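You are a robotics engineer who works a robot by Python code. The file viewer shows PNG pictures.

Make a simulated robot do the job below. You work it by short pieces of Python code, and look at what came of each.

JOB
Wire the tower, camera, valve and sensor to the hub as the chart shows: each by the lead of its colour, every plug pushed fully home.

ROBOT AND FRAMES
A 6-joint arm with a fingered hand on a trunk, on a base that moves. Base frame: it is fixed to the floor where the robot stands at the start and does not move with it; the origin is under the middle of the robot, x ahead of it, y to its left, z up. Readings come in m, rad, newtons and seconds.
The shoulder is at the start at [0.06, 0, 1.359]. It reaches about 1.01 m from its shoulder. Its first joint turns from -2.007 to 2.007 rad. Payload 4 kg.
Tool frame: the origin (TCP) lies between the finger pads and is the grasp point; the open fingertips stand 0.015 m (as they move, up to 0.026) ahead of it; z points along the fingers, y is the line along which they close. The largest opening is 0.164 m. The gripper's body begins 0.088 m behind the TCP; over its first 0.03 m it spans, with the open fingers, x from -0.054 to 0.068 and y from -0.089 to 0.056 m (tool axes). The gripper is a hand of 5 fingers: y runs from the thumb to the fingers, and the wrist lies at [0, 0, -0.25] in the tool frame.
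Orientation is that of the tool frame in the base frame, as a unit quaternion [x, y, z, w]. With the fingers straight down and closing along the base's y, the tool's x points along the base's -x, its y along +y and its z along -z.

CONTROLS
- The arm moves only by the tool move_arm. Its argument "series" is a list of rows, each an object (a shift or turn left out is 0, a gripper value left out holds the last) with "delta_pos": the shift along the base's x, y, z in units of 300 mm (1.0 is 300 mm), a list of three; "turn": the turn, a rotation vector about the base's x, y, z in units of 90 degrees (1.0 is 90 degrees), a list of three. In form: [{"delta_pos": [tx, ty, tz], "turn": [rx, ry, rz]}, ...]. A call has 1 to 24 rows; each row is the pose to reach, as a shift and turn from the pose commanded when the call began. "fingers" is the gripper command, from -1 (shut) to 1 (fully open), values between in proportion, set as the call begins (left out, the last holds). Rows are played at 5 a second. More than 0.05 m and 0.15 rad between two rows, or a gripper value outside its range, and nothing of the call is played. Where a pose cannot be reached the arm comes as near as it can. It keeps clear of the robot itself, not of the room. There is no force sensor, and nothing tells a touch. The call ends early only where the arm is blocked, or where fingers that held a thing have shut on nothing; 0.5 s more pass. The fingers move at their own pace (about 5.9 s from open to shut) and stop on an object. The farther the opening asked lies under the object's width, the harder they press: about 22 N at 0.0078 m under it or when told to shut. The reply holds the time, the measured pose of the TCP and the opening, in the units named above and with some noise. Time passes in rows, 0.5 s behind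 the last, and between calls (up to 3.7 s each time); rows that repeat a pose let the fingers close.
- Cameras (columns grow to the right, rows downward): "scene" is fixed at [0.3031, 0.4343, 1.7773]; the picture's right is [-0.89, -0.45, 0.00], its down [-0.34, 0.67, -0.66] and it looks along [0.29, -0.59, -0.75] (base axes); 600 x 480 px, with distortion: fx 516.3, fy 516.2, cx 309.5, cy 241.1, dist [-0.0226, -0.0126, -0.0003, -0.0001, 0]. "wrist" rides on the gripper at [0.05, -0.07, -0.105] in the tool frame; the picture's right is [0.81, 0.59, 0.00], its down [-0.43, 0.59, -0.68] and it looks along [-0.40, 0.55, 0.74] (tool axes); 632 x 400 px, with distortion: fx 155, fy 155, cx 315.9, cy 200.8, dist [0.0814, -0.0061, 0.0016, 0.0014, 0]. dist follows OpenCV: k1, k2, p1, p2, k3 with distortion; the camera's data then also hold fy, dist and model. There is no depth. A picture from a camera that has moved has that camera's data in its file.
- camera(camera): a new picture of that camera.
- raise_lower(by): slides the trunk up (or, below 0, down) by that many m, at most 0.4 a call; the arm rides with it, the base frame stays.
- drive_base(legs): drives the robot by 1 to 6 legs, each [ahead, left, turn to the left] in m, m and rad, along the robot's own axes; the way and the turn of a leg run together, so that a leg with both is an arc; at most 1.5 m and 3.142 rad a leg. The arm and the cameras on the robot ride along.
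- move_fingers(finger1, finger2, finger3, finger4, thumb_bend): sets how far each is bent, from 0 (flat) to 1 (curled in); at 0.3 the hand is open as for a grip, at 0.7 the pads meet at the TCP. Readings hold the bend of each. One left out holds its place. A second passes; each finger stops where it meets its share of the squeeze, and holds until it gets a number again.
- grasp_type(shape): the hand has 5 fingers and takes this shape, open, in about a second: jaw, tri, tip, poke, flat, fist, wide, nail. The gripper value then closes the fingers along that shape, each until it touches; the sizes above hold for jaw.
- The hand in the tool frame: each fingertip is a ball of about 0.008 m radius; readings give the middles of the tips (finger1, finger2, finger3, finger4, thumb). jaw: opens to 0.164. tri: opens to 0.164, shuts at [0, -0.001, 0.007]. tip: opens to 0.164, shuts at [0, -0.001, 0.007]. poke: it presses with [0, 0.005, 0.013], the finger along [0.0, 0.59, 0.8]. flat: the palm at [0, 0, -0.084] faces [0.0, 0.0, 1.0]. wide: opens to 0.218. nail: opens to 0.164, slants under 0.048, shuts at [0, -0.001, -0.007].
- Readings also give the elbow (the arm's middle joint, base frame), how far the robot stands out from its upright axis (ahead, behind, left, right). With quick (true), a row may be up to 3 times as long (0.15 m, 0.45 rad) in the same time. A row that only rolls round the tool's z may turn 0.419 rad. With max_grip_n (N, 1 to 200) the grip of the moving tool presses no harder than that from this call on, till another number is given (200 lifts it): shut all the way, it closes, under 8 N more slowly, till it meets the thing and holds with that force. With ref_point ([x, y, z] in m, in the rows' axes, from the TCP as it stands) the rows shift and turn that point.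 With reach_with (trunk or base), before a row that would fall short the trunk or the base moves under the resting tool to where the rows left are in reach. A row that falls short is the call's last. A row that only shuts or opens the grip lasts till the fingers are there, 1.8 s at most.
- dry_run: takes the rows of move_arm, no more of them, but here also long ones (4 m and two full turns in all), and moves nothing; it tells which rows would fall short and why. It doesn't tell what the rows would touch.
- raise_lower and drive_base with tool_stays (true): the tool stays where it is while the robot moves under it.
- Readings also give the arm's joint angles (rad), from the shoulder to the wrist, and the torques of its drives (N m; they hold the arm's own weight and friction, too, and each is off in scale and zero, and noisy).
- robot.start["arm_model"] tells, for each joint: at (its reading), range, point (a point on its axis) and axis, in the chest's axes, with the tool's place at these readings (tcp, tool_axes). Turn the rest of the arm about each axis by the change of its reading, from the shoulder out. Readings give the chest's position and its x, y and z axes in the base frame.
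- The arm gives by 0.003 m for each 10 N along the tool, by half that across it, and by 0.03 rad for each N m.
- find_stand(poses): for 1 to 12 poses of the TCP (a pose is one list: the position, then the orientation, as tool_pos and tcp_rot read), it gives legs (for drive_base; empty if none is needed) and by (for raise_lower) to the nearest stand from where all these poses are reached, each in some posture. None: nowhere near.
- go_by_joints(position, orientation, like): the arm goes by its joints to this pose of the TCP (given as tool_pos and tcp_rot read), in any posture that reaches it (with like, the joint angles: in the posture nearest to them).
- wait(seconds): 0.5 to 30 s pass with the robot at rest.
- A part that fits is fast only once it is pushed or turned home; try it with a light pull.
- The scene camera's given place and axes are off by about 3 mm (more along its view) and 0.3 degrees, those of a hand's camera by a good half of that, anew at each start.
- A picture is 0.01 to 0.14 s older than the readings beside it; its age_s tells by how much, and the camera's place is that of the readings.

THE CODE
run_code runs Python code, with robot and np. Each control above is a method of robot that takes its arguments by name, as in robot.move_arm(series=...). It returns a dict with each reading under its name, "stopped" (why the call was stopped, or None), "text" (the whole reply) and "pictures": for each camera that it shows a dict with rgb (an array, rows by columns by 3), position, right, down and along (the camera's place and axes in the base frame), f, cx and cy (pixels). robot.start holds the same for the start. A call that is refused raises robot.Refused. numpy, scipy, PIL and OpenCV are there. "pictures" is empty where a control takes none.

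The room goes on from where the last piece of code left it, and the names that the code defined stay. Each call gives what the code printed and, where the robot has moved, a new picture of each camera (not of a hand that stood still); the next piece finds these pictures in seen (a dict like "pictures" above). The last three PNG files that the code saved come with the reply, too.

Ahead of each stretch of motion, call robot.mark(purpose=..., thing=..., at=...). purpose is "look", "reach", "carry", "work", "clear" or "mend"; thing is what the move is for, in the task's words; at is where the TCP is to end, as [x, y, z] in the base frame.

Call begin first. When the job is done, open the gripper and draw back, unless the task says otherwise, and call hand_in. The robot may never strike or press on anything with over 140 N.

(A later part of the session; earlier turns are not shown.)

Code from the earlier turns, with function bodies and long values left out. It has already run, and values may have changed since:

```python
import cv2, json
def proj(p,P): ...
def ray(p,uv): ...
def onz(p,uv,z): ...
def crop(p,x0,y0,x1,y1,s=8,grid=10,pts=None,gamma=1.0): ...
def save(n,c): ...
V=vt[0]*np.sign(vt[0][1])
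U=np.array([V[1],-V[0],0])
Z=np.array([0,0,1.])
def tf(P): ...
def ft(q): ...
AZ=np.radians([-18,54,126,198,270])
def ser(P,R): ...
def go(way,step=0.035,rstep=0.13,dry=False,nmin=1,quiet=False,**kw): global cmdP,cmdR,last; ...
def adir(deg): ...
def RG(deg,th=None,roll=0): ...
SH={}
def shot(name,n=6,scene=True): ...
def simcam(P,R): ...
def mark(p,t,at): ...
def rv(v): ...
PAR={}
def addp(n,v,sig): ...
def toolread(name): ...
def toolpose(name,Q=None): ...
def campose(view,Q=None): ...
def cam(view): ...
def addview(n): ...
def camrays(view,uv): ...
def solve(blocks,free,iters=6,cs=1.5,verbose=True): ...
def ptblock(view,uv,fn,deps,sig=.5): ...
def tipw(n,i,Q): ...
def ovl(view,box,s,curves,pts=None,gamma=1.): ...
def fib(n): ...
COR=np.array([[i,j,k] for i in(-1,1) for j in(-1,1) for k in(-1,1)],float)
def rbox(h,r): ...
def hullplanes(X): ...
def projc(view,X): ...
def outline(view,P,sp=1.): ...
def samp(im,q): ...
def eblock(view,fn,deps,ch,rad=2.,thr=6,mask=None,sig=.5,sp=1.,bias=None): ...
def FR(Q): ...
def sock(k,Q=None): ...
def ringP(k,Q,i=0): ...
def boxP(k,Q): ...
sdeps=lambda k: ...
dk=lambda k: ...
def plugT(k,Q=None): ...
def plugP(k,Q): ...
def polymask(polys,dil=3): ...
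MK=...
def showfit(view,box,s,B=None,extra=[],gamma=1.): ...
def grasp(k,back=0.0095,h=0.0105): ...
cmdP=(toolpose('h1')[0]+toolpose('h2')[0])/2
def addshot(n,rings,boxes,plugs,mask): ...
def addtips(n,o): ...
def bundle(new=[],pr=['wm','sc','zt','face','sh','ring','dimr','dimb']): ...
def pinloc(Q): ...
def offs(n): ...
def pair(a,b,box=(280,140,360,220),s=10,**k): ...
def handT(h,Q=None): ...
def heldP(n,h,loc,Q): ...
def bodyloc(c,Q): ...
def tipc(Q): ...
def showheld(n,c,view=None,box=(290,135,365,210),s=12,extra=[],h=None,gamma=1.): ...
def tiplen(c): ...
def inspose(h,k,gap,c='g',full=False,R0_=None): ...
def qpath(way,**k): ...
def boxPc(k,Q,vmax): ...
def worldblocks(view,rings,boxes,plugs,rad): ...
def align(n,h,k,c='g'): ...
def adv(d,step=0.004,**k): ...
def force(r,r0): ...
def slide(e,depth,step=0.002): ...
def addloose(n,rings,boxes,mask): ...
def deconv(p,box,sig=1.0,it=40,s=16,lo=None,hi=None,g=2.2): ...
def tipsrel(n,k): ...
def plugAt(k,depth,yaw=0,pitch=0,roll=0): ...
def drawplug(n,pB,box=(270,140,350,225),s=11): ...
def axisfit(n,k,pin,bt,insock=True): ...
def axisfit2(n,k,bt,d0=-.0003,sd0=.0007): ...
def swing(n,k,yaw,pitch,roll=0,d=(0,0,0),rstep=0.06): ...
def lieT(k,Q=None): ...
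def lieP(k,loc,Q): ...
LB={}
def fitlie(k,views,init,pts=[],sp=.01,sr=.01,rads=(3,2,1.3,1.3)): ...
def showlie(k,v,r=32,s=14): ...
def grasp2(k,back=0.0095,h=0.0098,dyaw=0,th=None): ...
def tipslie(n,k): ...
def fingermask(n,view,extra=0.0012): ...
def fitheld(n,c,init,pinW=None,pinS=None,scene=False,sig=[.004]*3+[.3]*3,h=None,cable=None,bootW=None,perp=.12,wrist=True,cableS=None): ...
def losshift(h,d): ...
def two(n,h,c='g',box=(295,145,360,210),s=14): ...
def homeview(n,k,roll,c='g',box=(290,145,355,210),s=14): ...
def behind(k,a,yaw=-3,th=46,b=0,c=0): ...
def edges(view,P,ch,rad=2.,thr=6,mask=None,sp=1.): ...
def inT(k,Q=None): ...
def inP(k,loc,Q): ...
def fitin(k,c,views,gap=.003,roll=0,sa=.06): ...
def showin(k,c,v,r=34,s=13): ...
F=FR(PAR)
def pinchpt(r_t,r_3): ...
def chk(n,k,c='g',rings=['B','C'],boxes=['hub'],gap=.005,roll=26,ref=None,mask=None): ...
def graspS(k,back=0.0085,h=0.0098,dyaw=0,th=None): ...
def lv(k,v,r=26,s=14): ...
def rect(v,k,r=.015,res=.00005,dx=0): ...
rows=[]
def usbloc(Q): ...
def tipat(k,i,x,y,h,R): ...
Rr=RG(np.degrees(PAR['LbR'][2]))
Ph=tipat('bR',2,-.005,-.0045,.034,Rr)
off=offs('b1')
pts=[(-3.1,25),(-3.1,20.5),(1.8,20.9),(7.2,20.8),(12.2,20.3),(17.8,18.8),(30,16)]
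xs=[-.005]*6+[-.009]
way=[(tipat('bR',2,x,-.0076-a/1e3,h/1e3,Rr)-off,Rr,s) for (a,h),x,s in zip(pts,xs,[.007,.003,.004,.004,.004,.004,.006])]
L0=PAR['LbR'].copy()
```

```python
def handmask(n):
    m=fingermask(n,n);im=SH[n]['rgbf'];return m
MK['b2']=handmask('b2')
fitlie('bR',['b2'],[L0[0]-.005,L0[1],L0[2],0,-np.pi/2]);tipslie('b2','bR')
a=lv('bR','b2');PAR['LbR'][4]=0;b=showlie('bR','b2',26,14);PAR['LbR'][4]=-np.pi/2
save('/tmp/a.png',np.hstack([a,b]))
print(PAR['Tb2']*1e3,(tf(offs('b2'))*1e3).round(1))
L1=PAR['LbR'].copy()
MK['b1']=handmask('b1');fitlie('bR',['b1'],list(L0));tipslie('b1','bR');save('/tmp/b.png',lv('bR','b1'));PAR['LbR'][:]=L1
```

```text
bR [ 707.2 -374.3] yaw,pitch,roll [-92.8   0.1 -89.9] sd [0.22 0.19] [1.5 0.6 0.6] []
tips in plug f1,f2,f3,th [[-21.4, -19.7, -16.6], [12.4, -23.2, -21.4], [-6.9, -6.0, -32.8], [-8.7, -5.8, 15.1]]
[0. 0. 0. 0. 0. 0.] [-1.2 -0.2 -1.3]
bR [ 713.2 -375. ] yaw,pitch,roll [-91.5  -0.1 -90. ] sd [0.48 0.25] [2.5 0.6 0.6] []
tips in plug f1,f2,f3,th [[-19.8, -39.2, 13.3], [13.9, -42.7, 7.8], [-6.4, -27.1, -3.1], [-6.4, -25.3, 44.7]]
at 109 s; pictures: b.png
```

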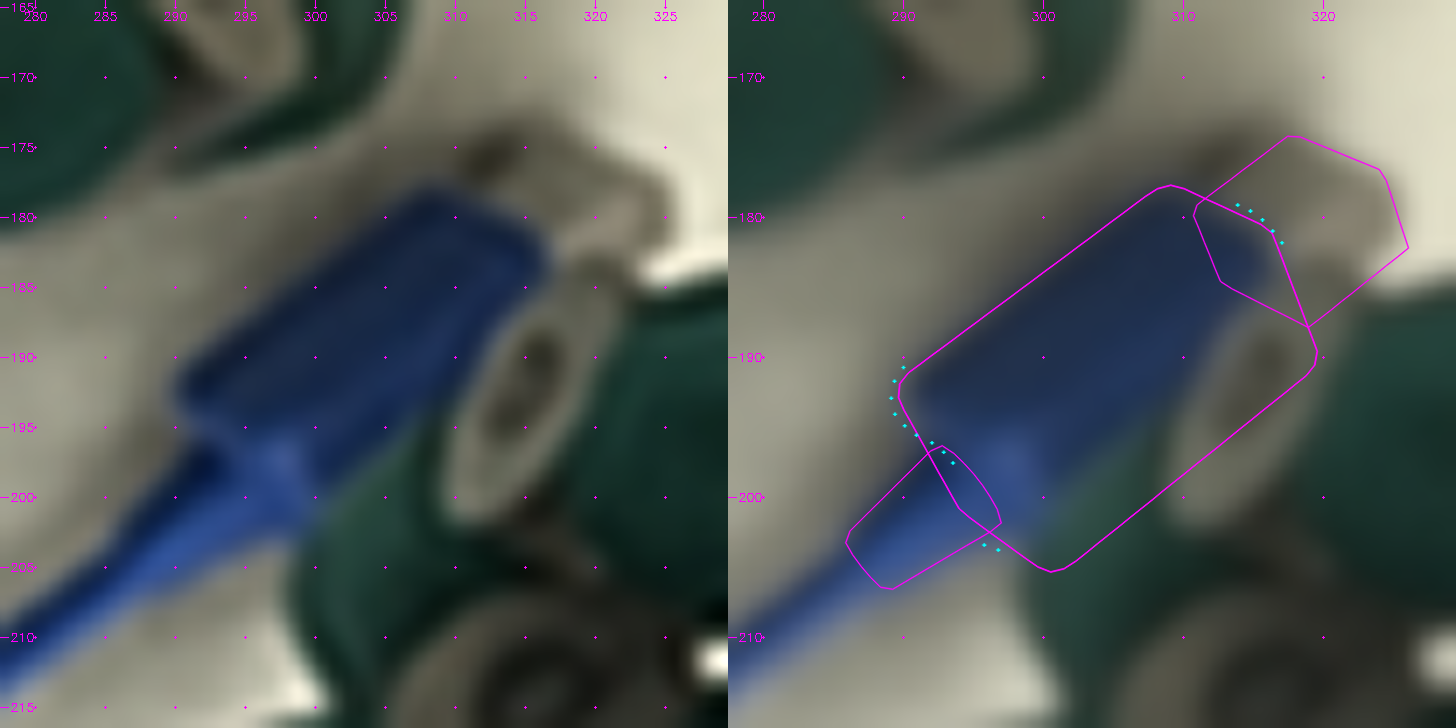

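View /tmp/a.png

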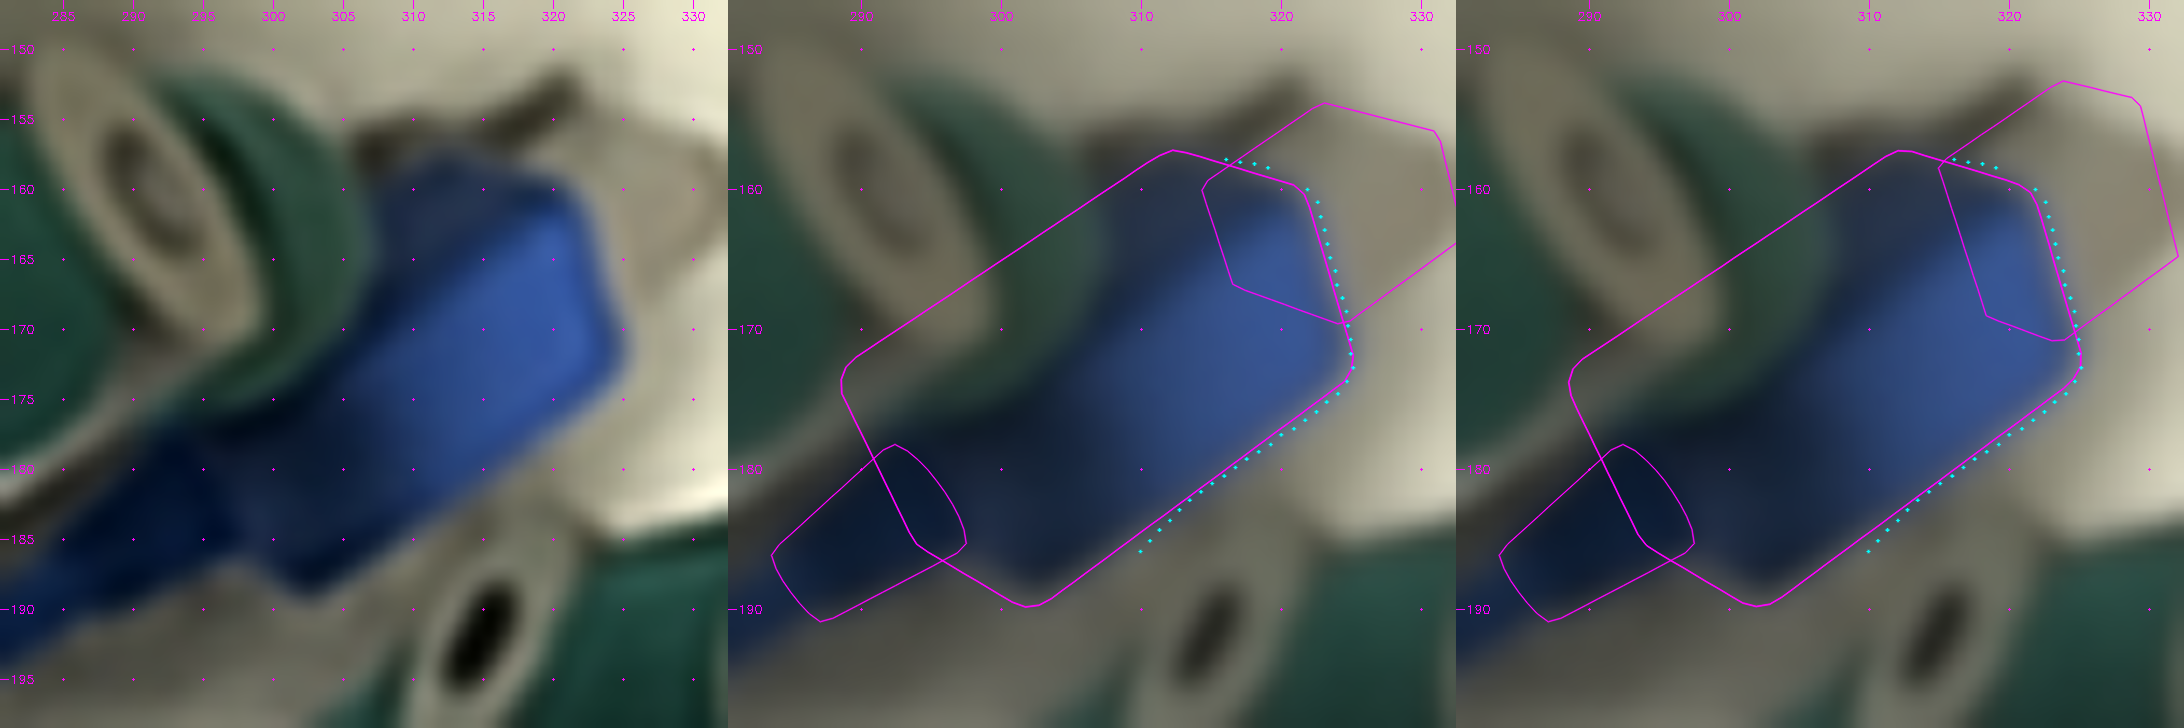

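```python
off=offs('b2')
pts=[(9.5,17),(6,24),(-1,25.5),(-4.1,24),(-4.1,20.5),(0,21.1),(7.3,20.1),(12.5,17.9)]
way=[(tipat('bR',4,-.006,.0076+a/1e3,h/1e3,Rr)-off,Rr,s) for (a,h),s in zip(pts,[.006,.006,.006,.004,.003,.004,.004,.004])]
mark('work','roll right blue plug a quarter turn',way[-1][0])
go(way)
shot('b3');addview('b3');MK['b3']=handmask('b3');print(force(last,SH['b2']['r']));tipslie('b3','bR')
fitlie('bR',['b3'],[L1[0]+.009,L1[1],L1[2],0,np.radians(-90-55)],sr=.4,sp=.03);tipslie('b3','bR')
save('/tmp/a.png',lv('bR','b3',r=30))
```

```text
t 111.5 stop None pos [0.5757, -0.5515, 0.8887] rot [0.669, -0.659, 0.156, 0.305] w 0.022 fingers bend [0.82, 0.63, 0.62, 1.0, 0.62]
 tips [[-0.011, 0.0037, -0.0123], [0.0138, 0.0179, 0.0067], [-0.0144, 0.02, 0.0073], [0.0201, 0.0068, -0.0466], [0.0002, -0.0256, 0.0071]]
 q [0.724, 0.548, 0.0, 1.367, -0.749, 1.037, 2.731] tau [0.31, -21.95, 0.58, -10.56, -0.89, -0.06, 0.07] chest [0.1057, 0.0091, 0.9015]
 rows 10 err mm uvz [ 1.5 -0.6 -1.6] mrad [-0.3  4.1  0.6]
[0.4 0.3 0.2]
tips in plug f1,f2,f3,th [[-18.5, -23.8, -8.9], [15.3, -27.3, -13.7], [-4.0, -10.0, -25.0], [-5.7, -9.9, 22.8]]
bR [ 714.6 -374.4] yaw,pitch,roll [ -89.4    0.3 -150.6] sd [0.84 0.29] [5.4 1.6 3.7] []
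tips in plug f1,f2,f3,th [[-19.3, 2.8, -26.0], [14.1, 6.9, -32.5], [-5.7, 24.3, -22.4], [-4.6, -17.3, 1.2]]
at 111 s; pictures: scene, wrist, a.png
```

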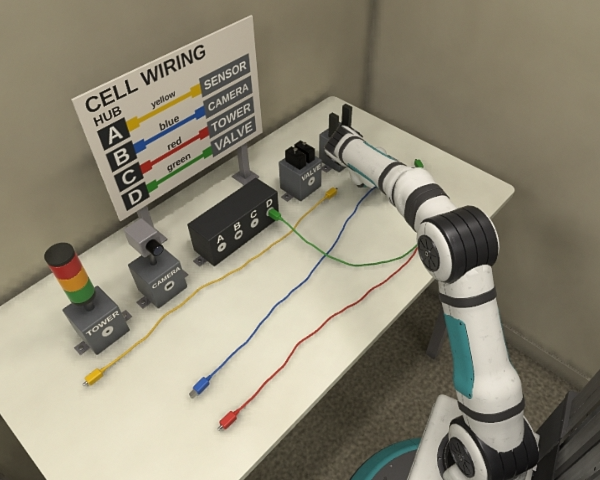

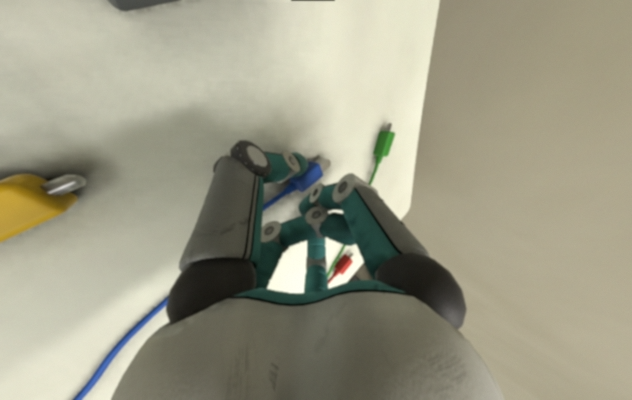

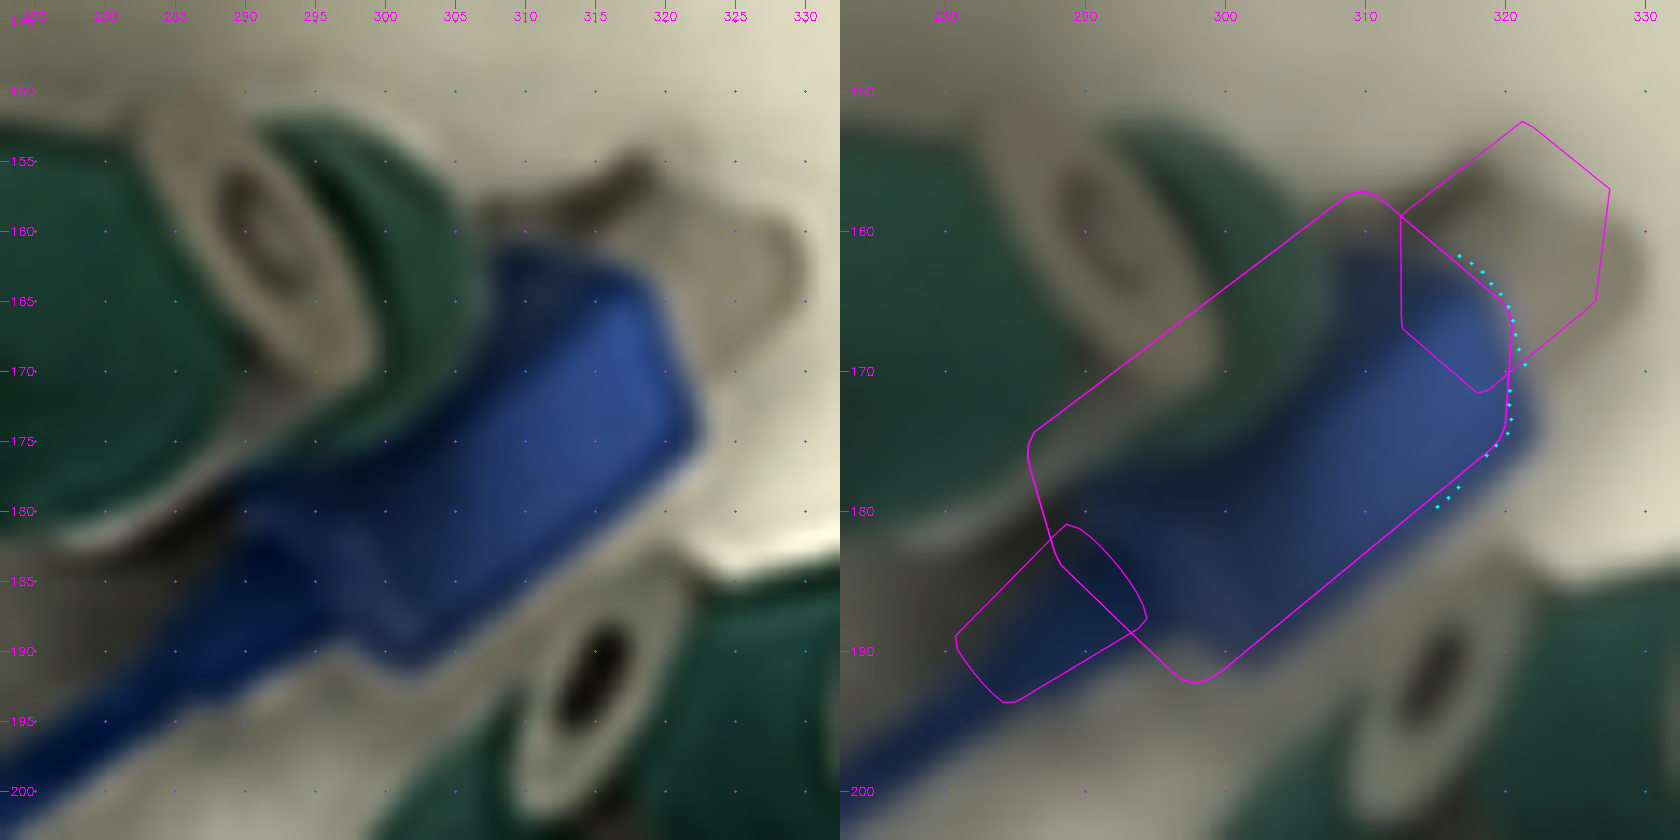

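```python
fitlie('bR',['b3'],[L1[0]+.006,L1[1],L1[2]+.05,0,np.radians(-90)],sr=.2,sp=.02);tipslie('b3','bR')
save('/tmp/a.png',lv('bR','b3',r=30))
d=np.abs(SH['b3_s']['rgbf']-SH['b1_s']['rgbf']).max(2)
save('/tmp/b.png',np.hstack([cv2.resize(np.clip(d*4,0,255).astype(np.uint8)[150:450,150:450],(900,900),interpolation=cv2.INTER_CUBIC)[...,None].repeat(3,2),crop(SH['b3_s'],150,150,450,450,3,50)]))
save('/tmp/c.png',np.vstack([np.hstack([deconv(SH[v],(350,105,420,195),s=8,it=10) for v in('b1','b2','b3')]),np.hstack([crop(SH[v+'_s'],183,370,218,405,16,5) for v in('b1','b2','b3')])]))
```

```text
bR [ 710.4 -376.9] yaw,pitch,roll [-90.5   0.  -88.2] sd [0.37 0.37] [1.5 1.1 5.5] []
tips in plug f1,f2,f3,th [[-21.5, -24.0, -10.6], [12.1, -27.7, -16.6], [-7.6, -10.7, -27.7], [-7.5, -9.1, 20.1]]
at 111 s; pictures: a.png, b.png, c.png
```

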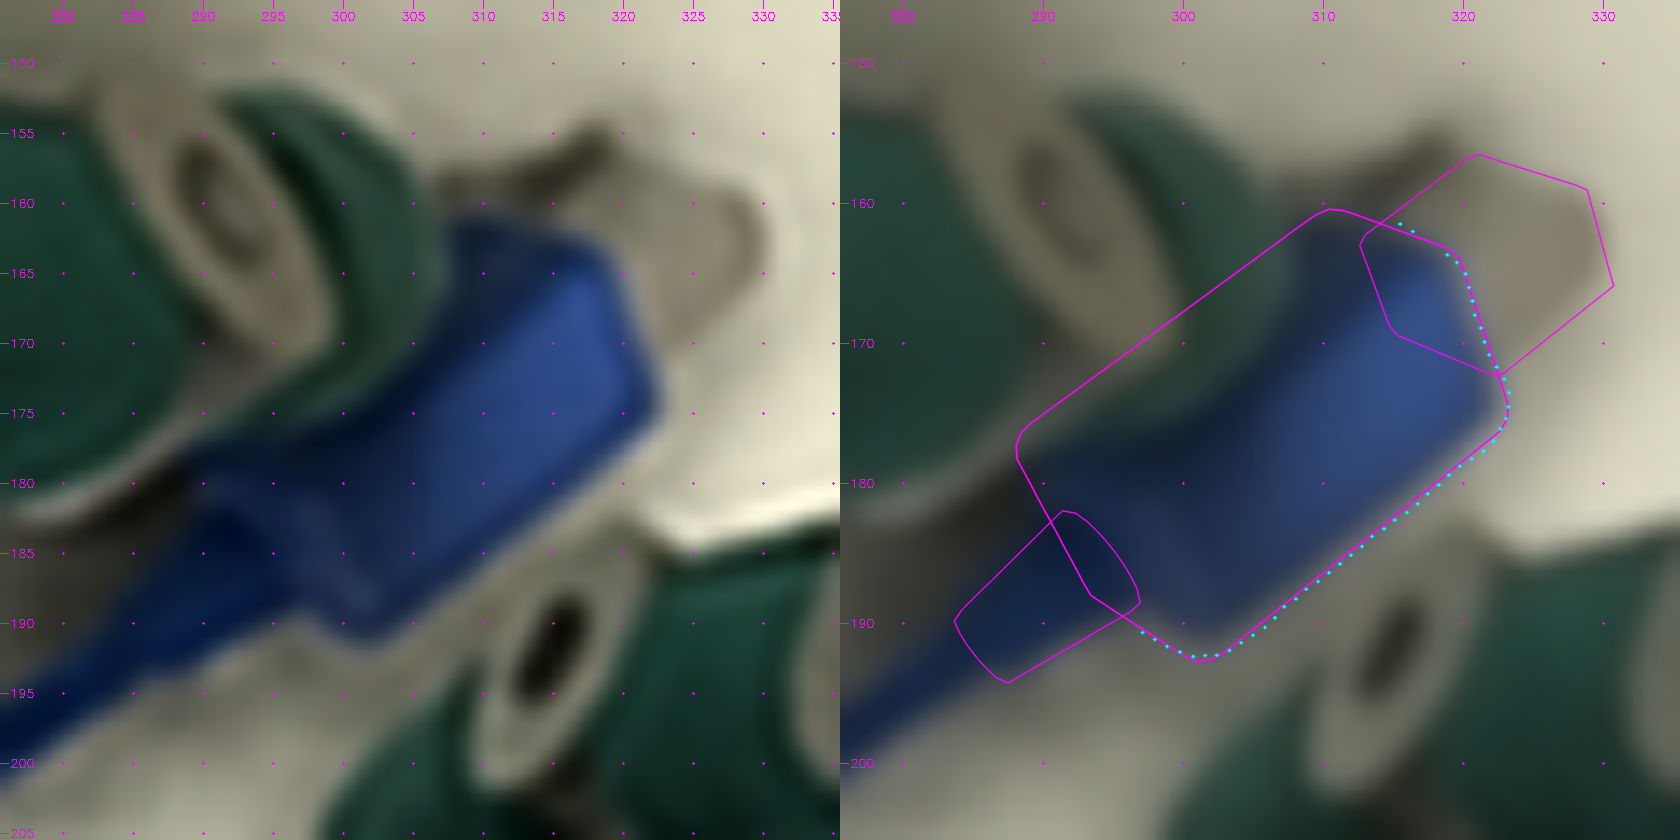

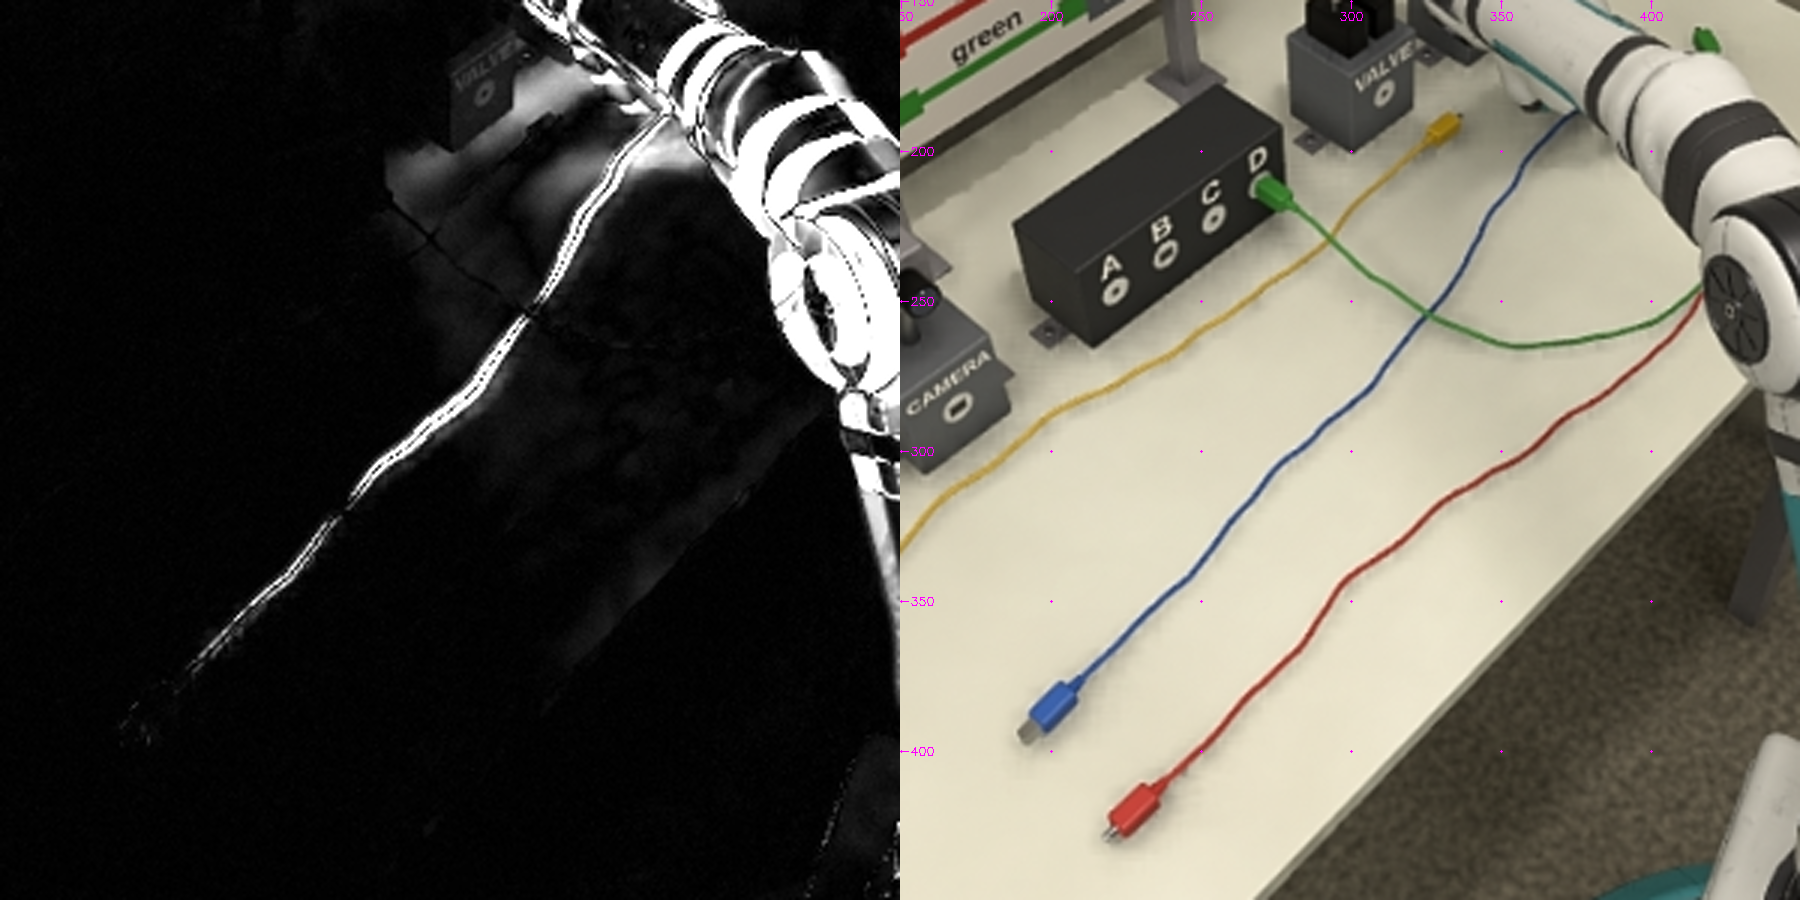

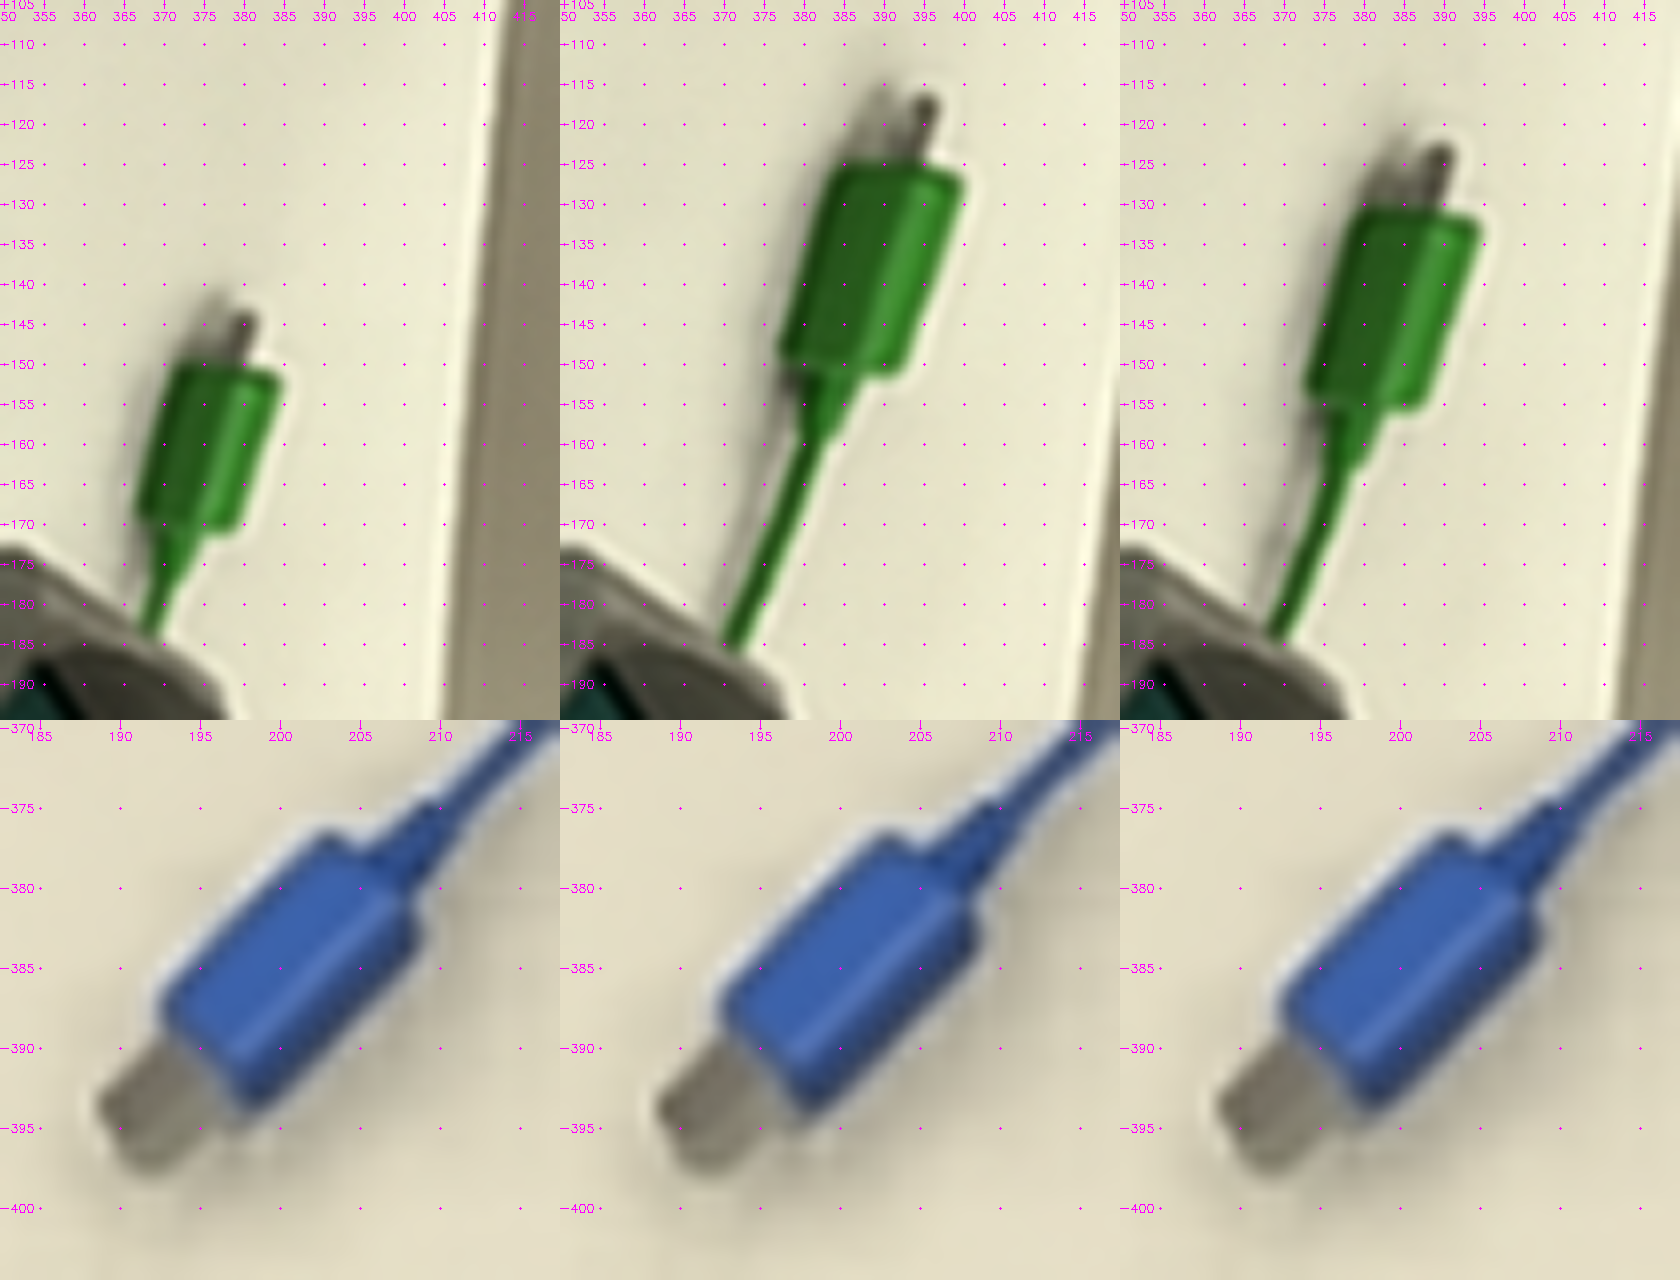

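```python
p0=tf(onz(cam('b3'),np.array([383.5,143.]),.8683));p1=tf(onz(cam('b3'),np.array([389.5,124.5]),.8683));print(p0,p1)
fitlie('gR',['b1','b2','b3','g48_s'],[p0[0],p0[1],np.arctan2(p1[1]-p0[1],p1[0]-p0[0]),0,0],pts=[('b3',(389.5,124.5),.02225,.5),('b2',(395,118.3),.02225,.5),('b1',(380,144.8),.02225,.5)],sr=.3,sp=.05)
save('/tmp/a.png',np.hstack([showlie('gR',v,26,11) for v in('b1','b2','g48_s')]))
fitlie('yR',['b1','b1_s'],list(PAR['PyR'])+[0,0],sr=.3,sp=.05)
save('/tmp/b.png',np.hstack([crop(SH['b1'],20,190,170,290,6,10),showlie('yR','b1',50,6)]))
save('/tmp/c.png',crop(SH['b3'],0,150,110,250,9,10))
```

```text
[ 0.67693121 -0.49655818  0.8683    ] [ 0.69413121 -0.50906649  0.8683    ]
gR [ 674.  -496.9] yaw,pitch,roll [-30.8  -1.5  -2.2] sd [0.27 0.39] [1.7 1.  3. ] [[0.9, 1.9], [0.6, -0.6], [-0.7, 1.0]]
yR [ 777.2 -256.2] yaw,pitch,roll [-90.3  -0.4   1.2] sd [0.09 0.15] [0.4 1.2 0.7] []
at 111 s; pictures: a.png, b.png, c.png
```

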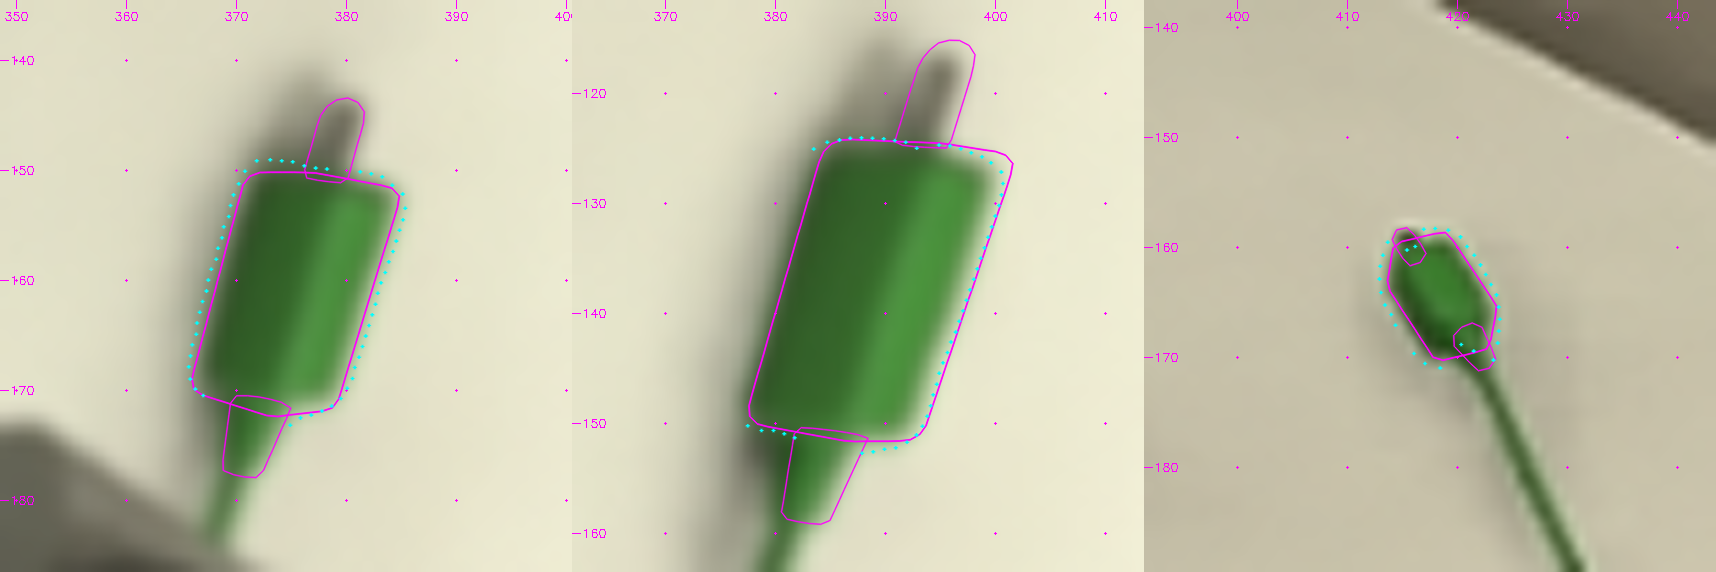

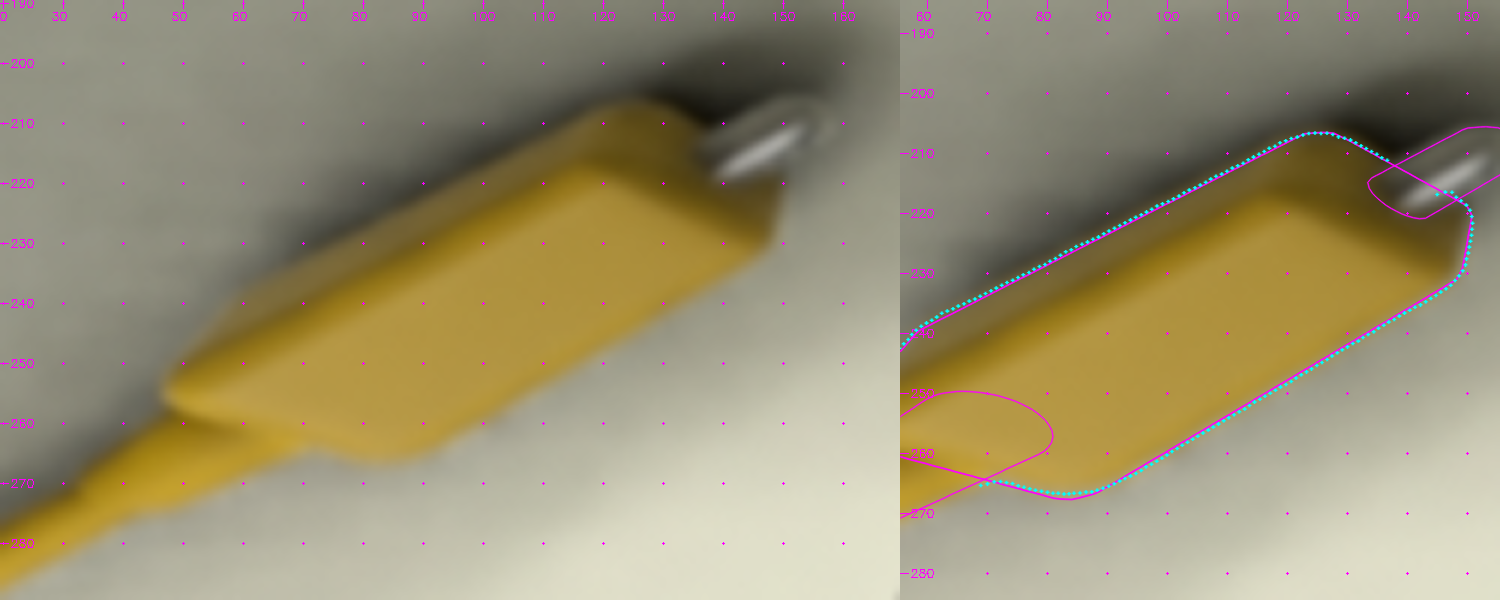

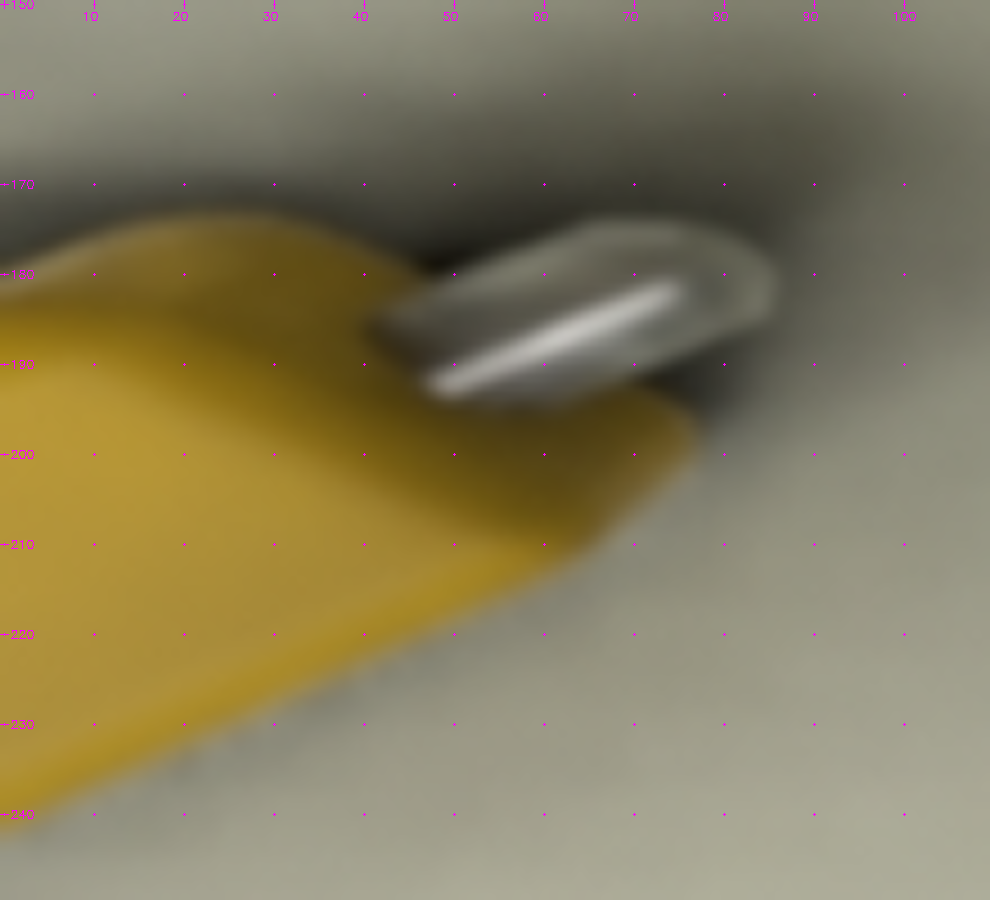

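```python
def trace(v,u0=.714,u1=.617,v0=-.34,v1=.28,w=.035):
    vs=np.arange(v0,v1,.001);ds=np.arange(-w,w,.0005);Vv,D=np.meshgrid(vs,ds);Uu=u0+(Vv-v0)/(v1-v0)*(u1-u0)+D
    P=Uu.reshape(-1,1)*U+Vv.reshape(-1,1)*V+[0,0,.863]
    uv=proj(cam(v),P).reshape(*D.shape,2).astype(np.float32)
    return np.clip(cv2.remap(SH[v]['rgbf'],uv[...,0],uv[...,1],cv2.INTER_CUBIC),0,255).astype(np.uint8)
print(ft([1,0,0]),U)
save('/tmp/a.png',cv2.resize(np.vstack([trace(v) for v in('g48_s','b1_s','b2_s','b3_s')]),None,fx=2.4,fy=2.4,interpolation=cv2.INTER_CUBIC))
```

```text
[ 0.96091881 -0.27683033  0.        ] [ 0.96091881 -0.27683033  0.        ]
at 111 s; pictures: a.png
```

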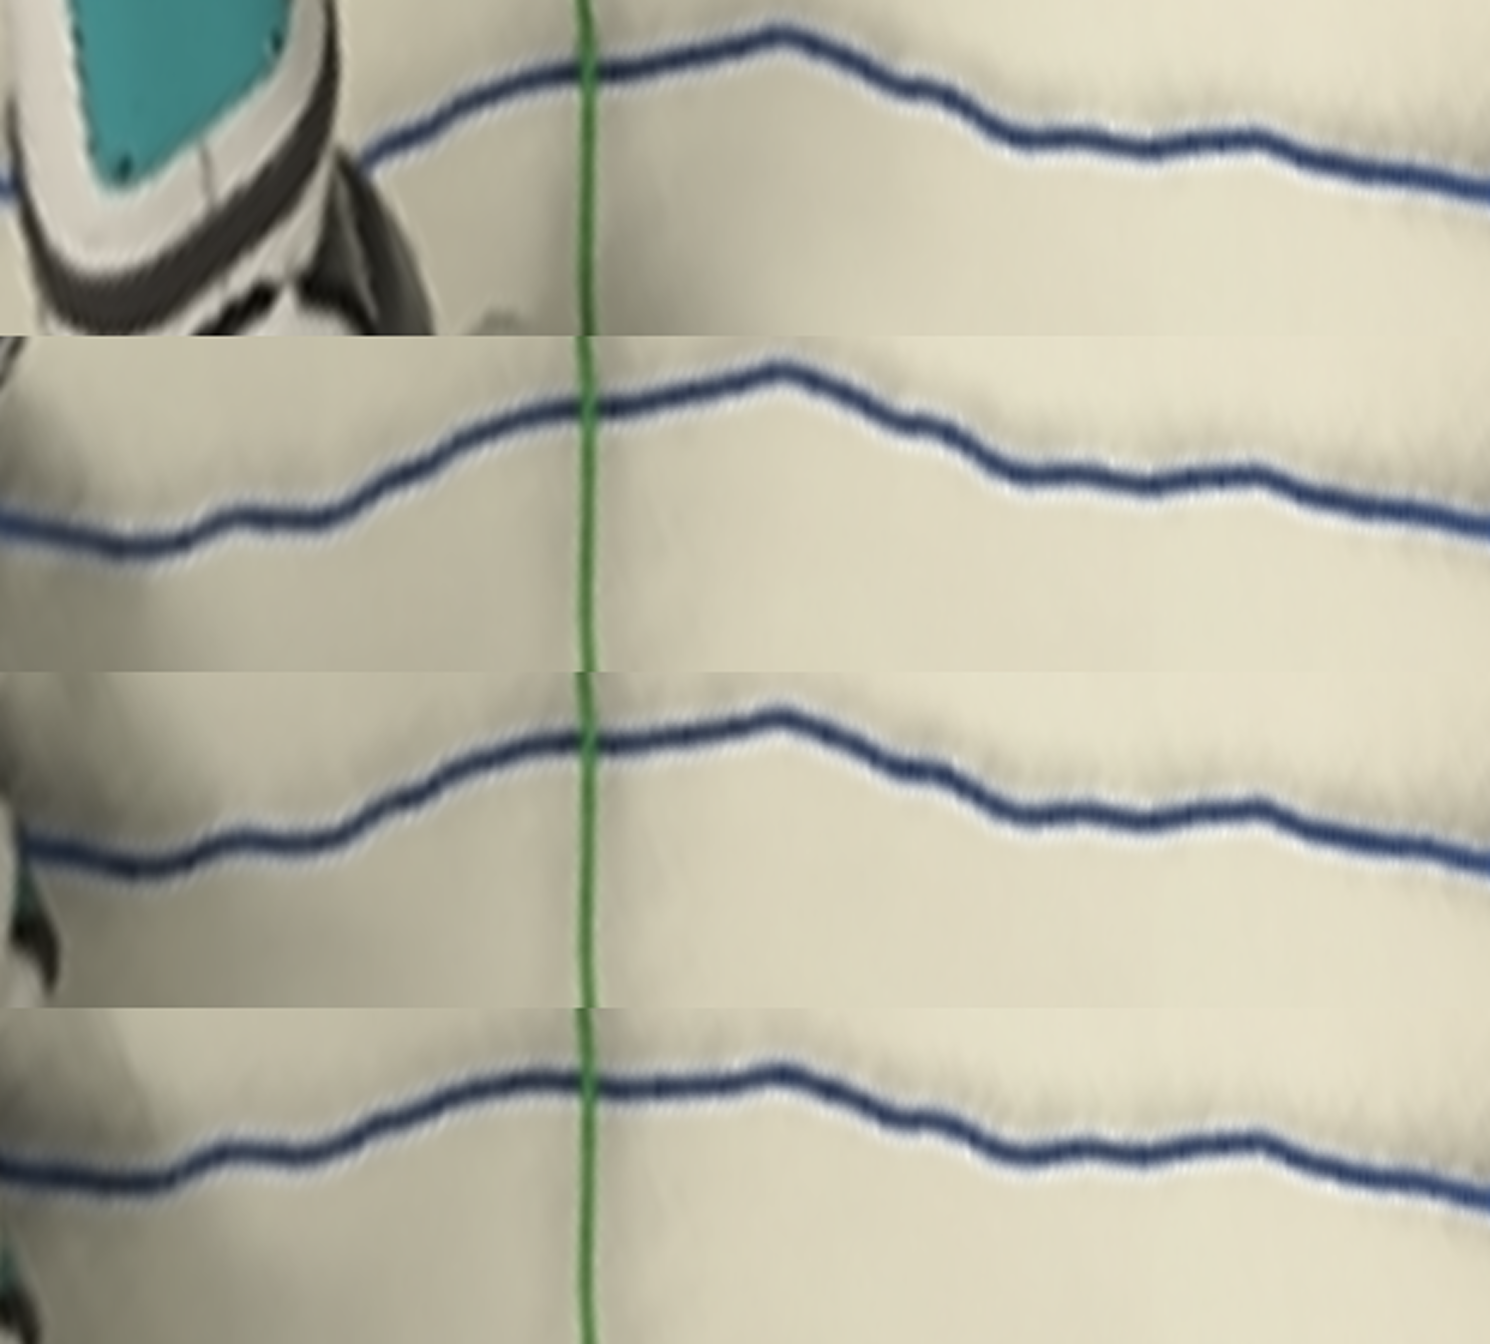

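```python
def onf(n,uv,i,off=0):
    e=np.array([np.cos(AZ[i]),np.sin(AZ[i]),0]);nn=np.array([-e[1],e[0],0]);T,R=toolpose(n)
    o=R.T@(campose(n)[0]-T);d=R.T@ray(cam(n),np.array(uv,float))
    X=o+d*((off*np.sign(o@nn)-o@nn)/(d@nn)); return (np.array([X@e,X[2]])*1e3).round(1)
save('/tmp/a.png',crop(SH['g48'],160,130,480,330,6,10))
save('/tmp/b.png',crop(SH['g30'],160,130,480,330,6,10))
save('/tmp/c.png',np.hstack([crop(SH[v],*b,8,10) for v,b in(('g30_s',(250,165,360,255)),('g2_s',(190,300,300,390)))]))
print(np.degrees(AZ))
```

```text
[-18.  54. 126. 198. 270.]
at 111 s; pictures: a.png, b.png, c.png
```

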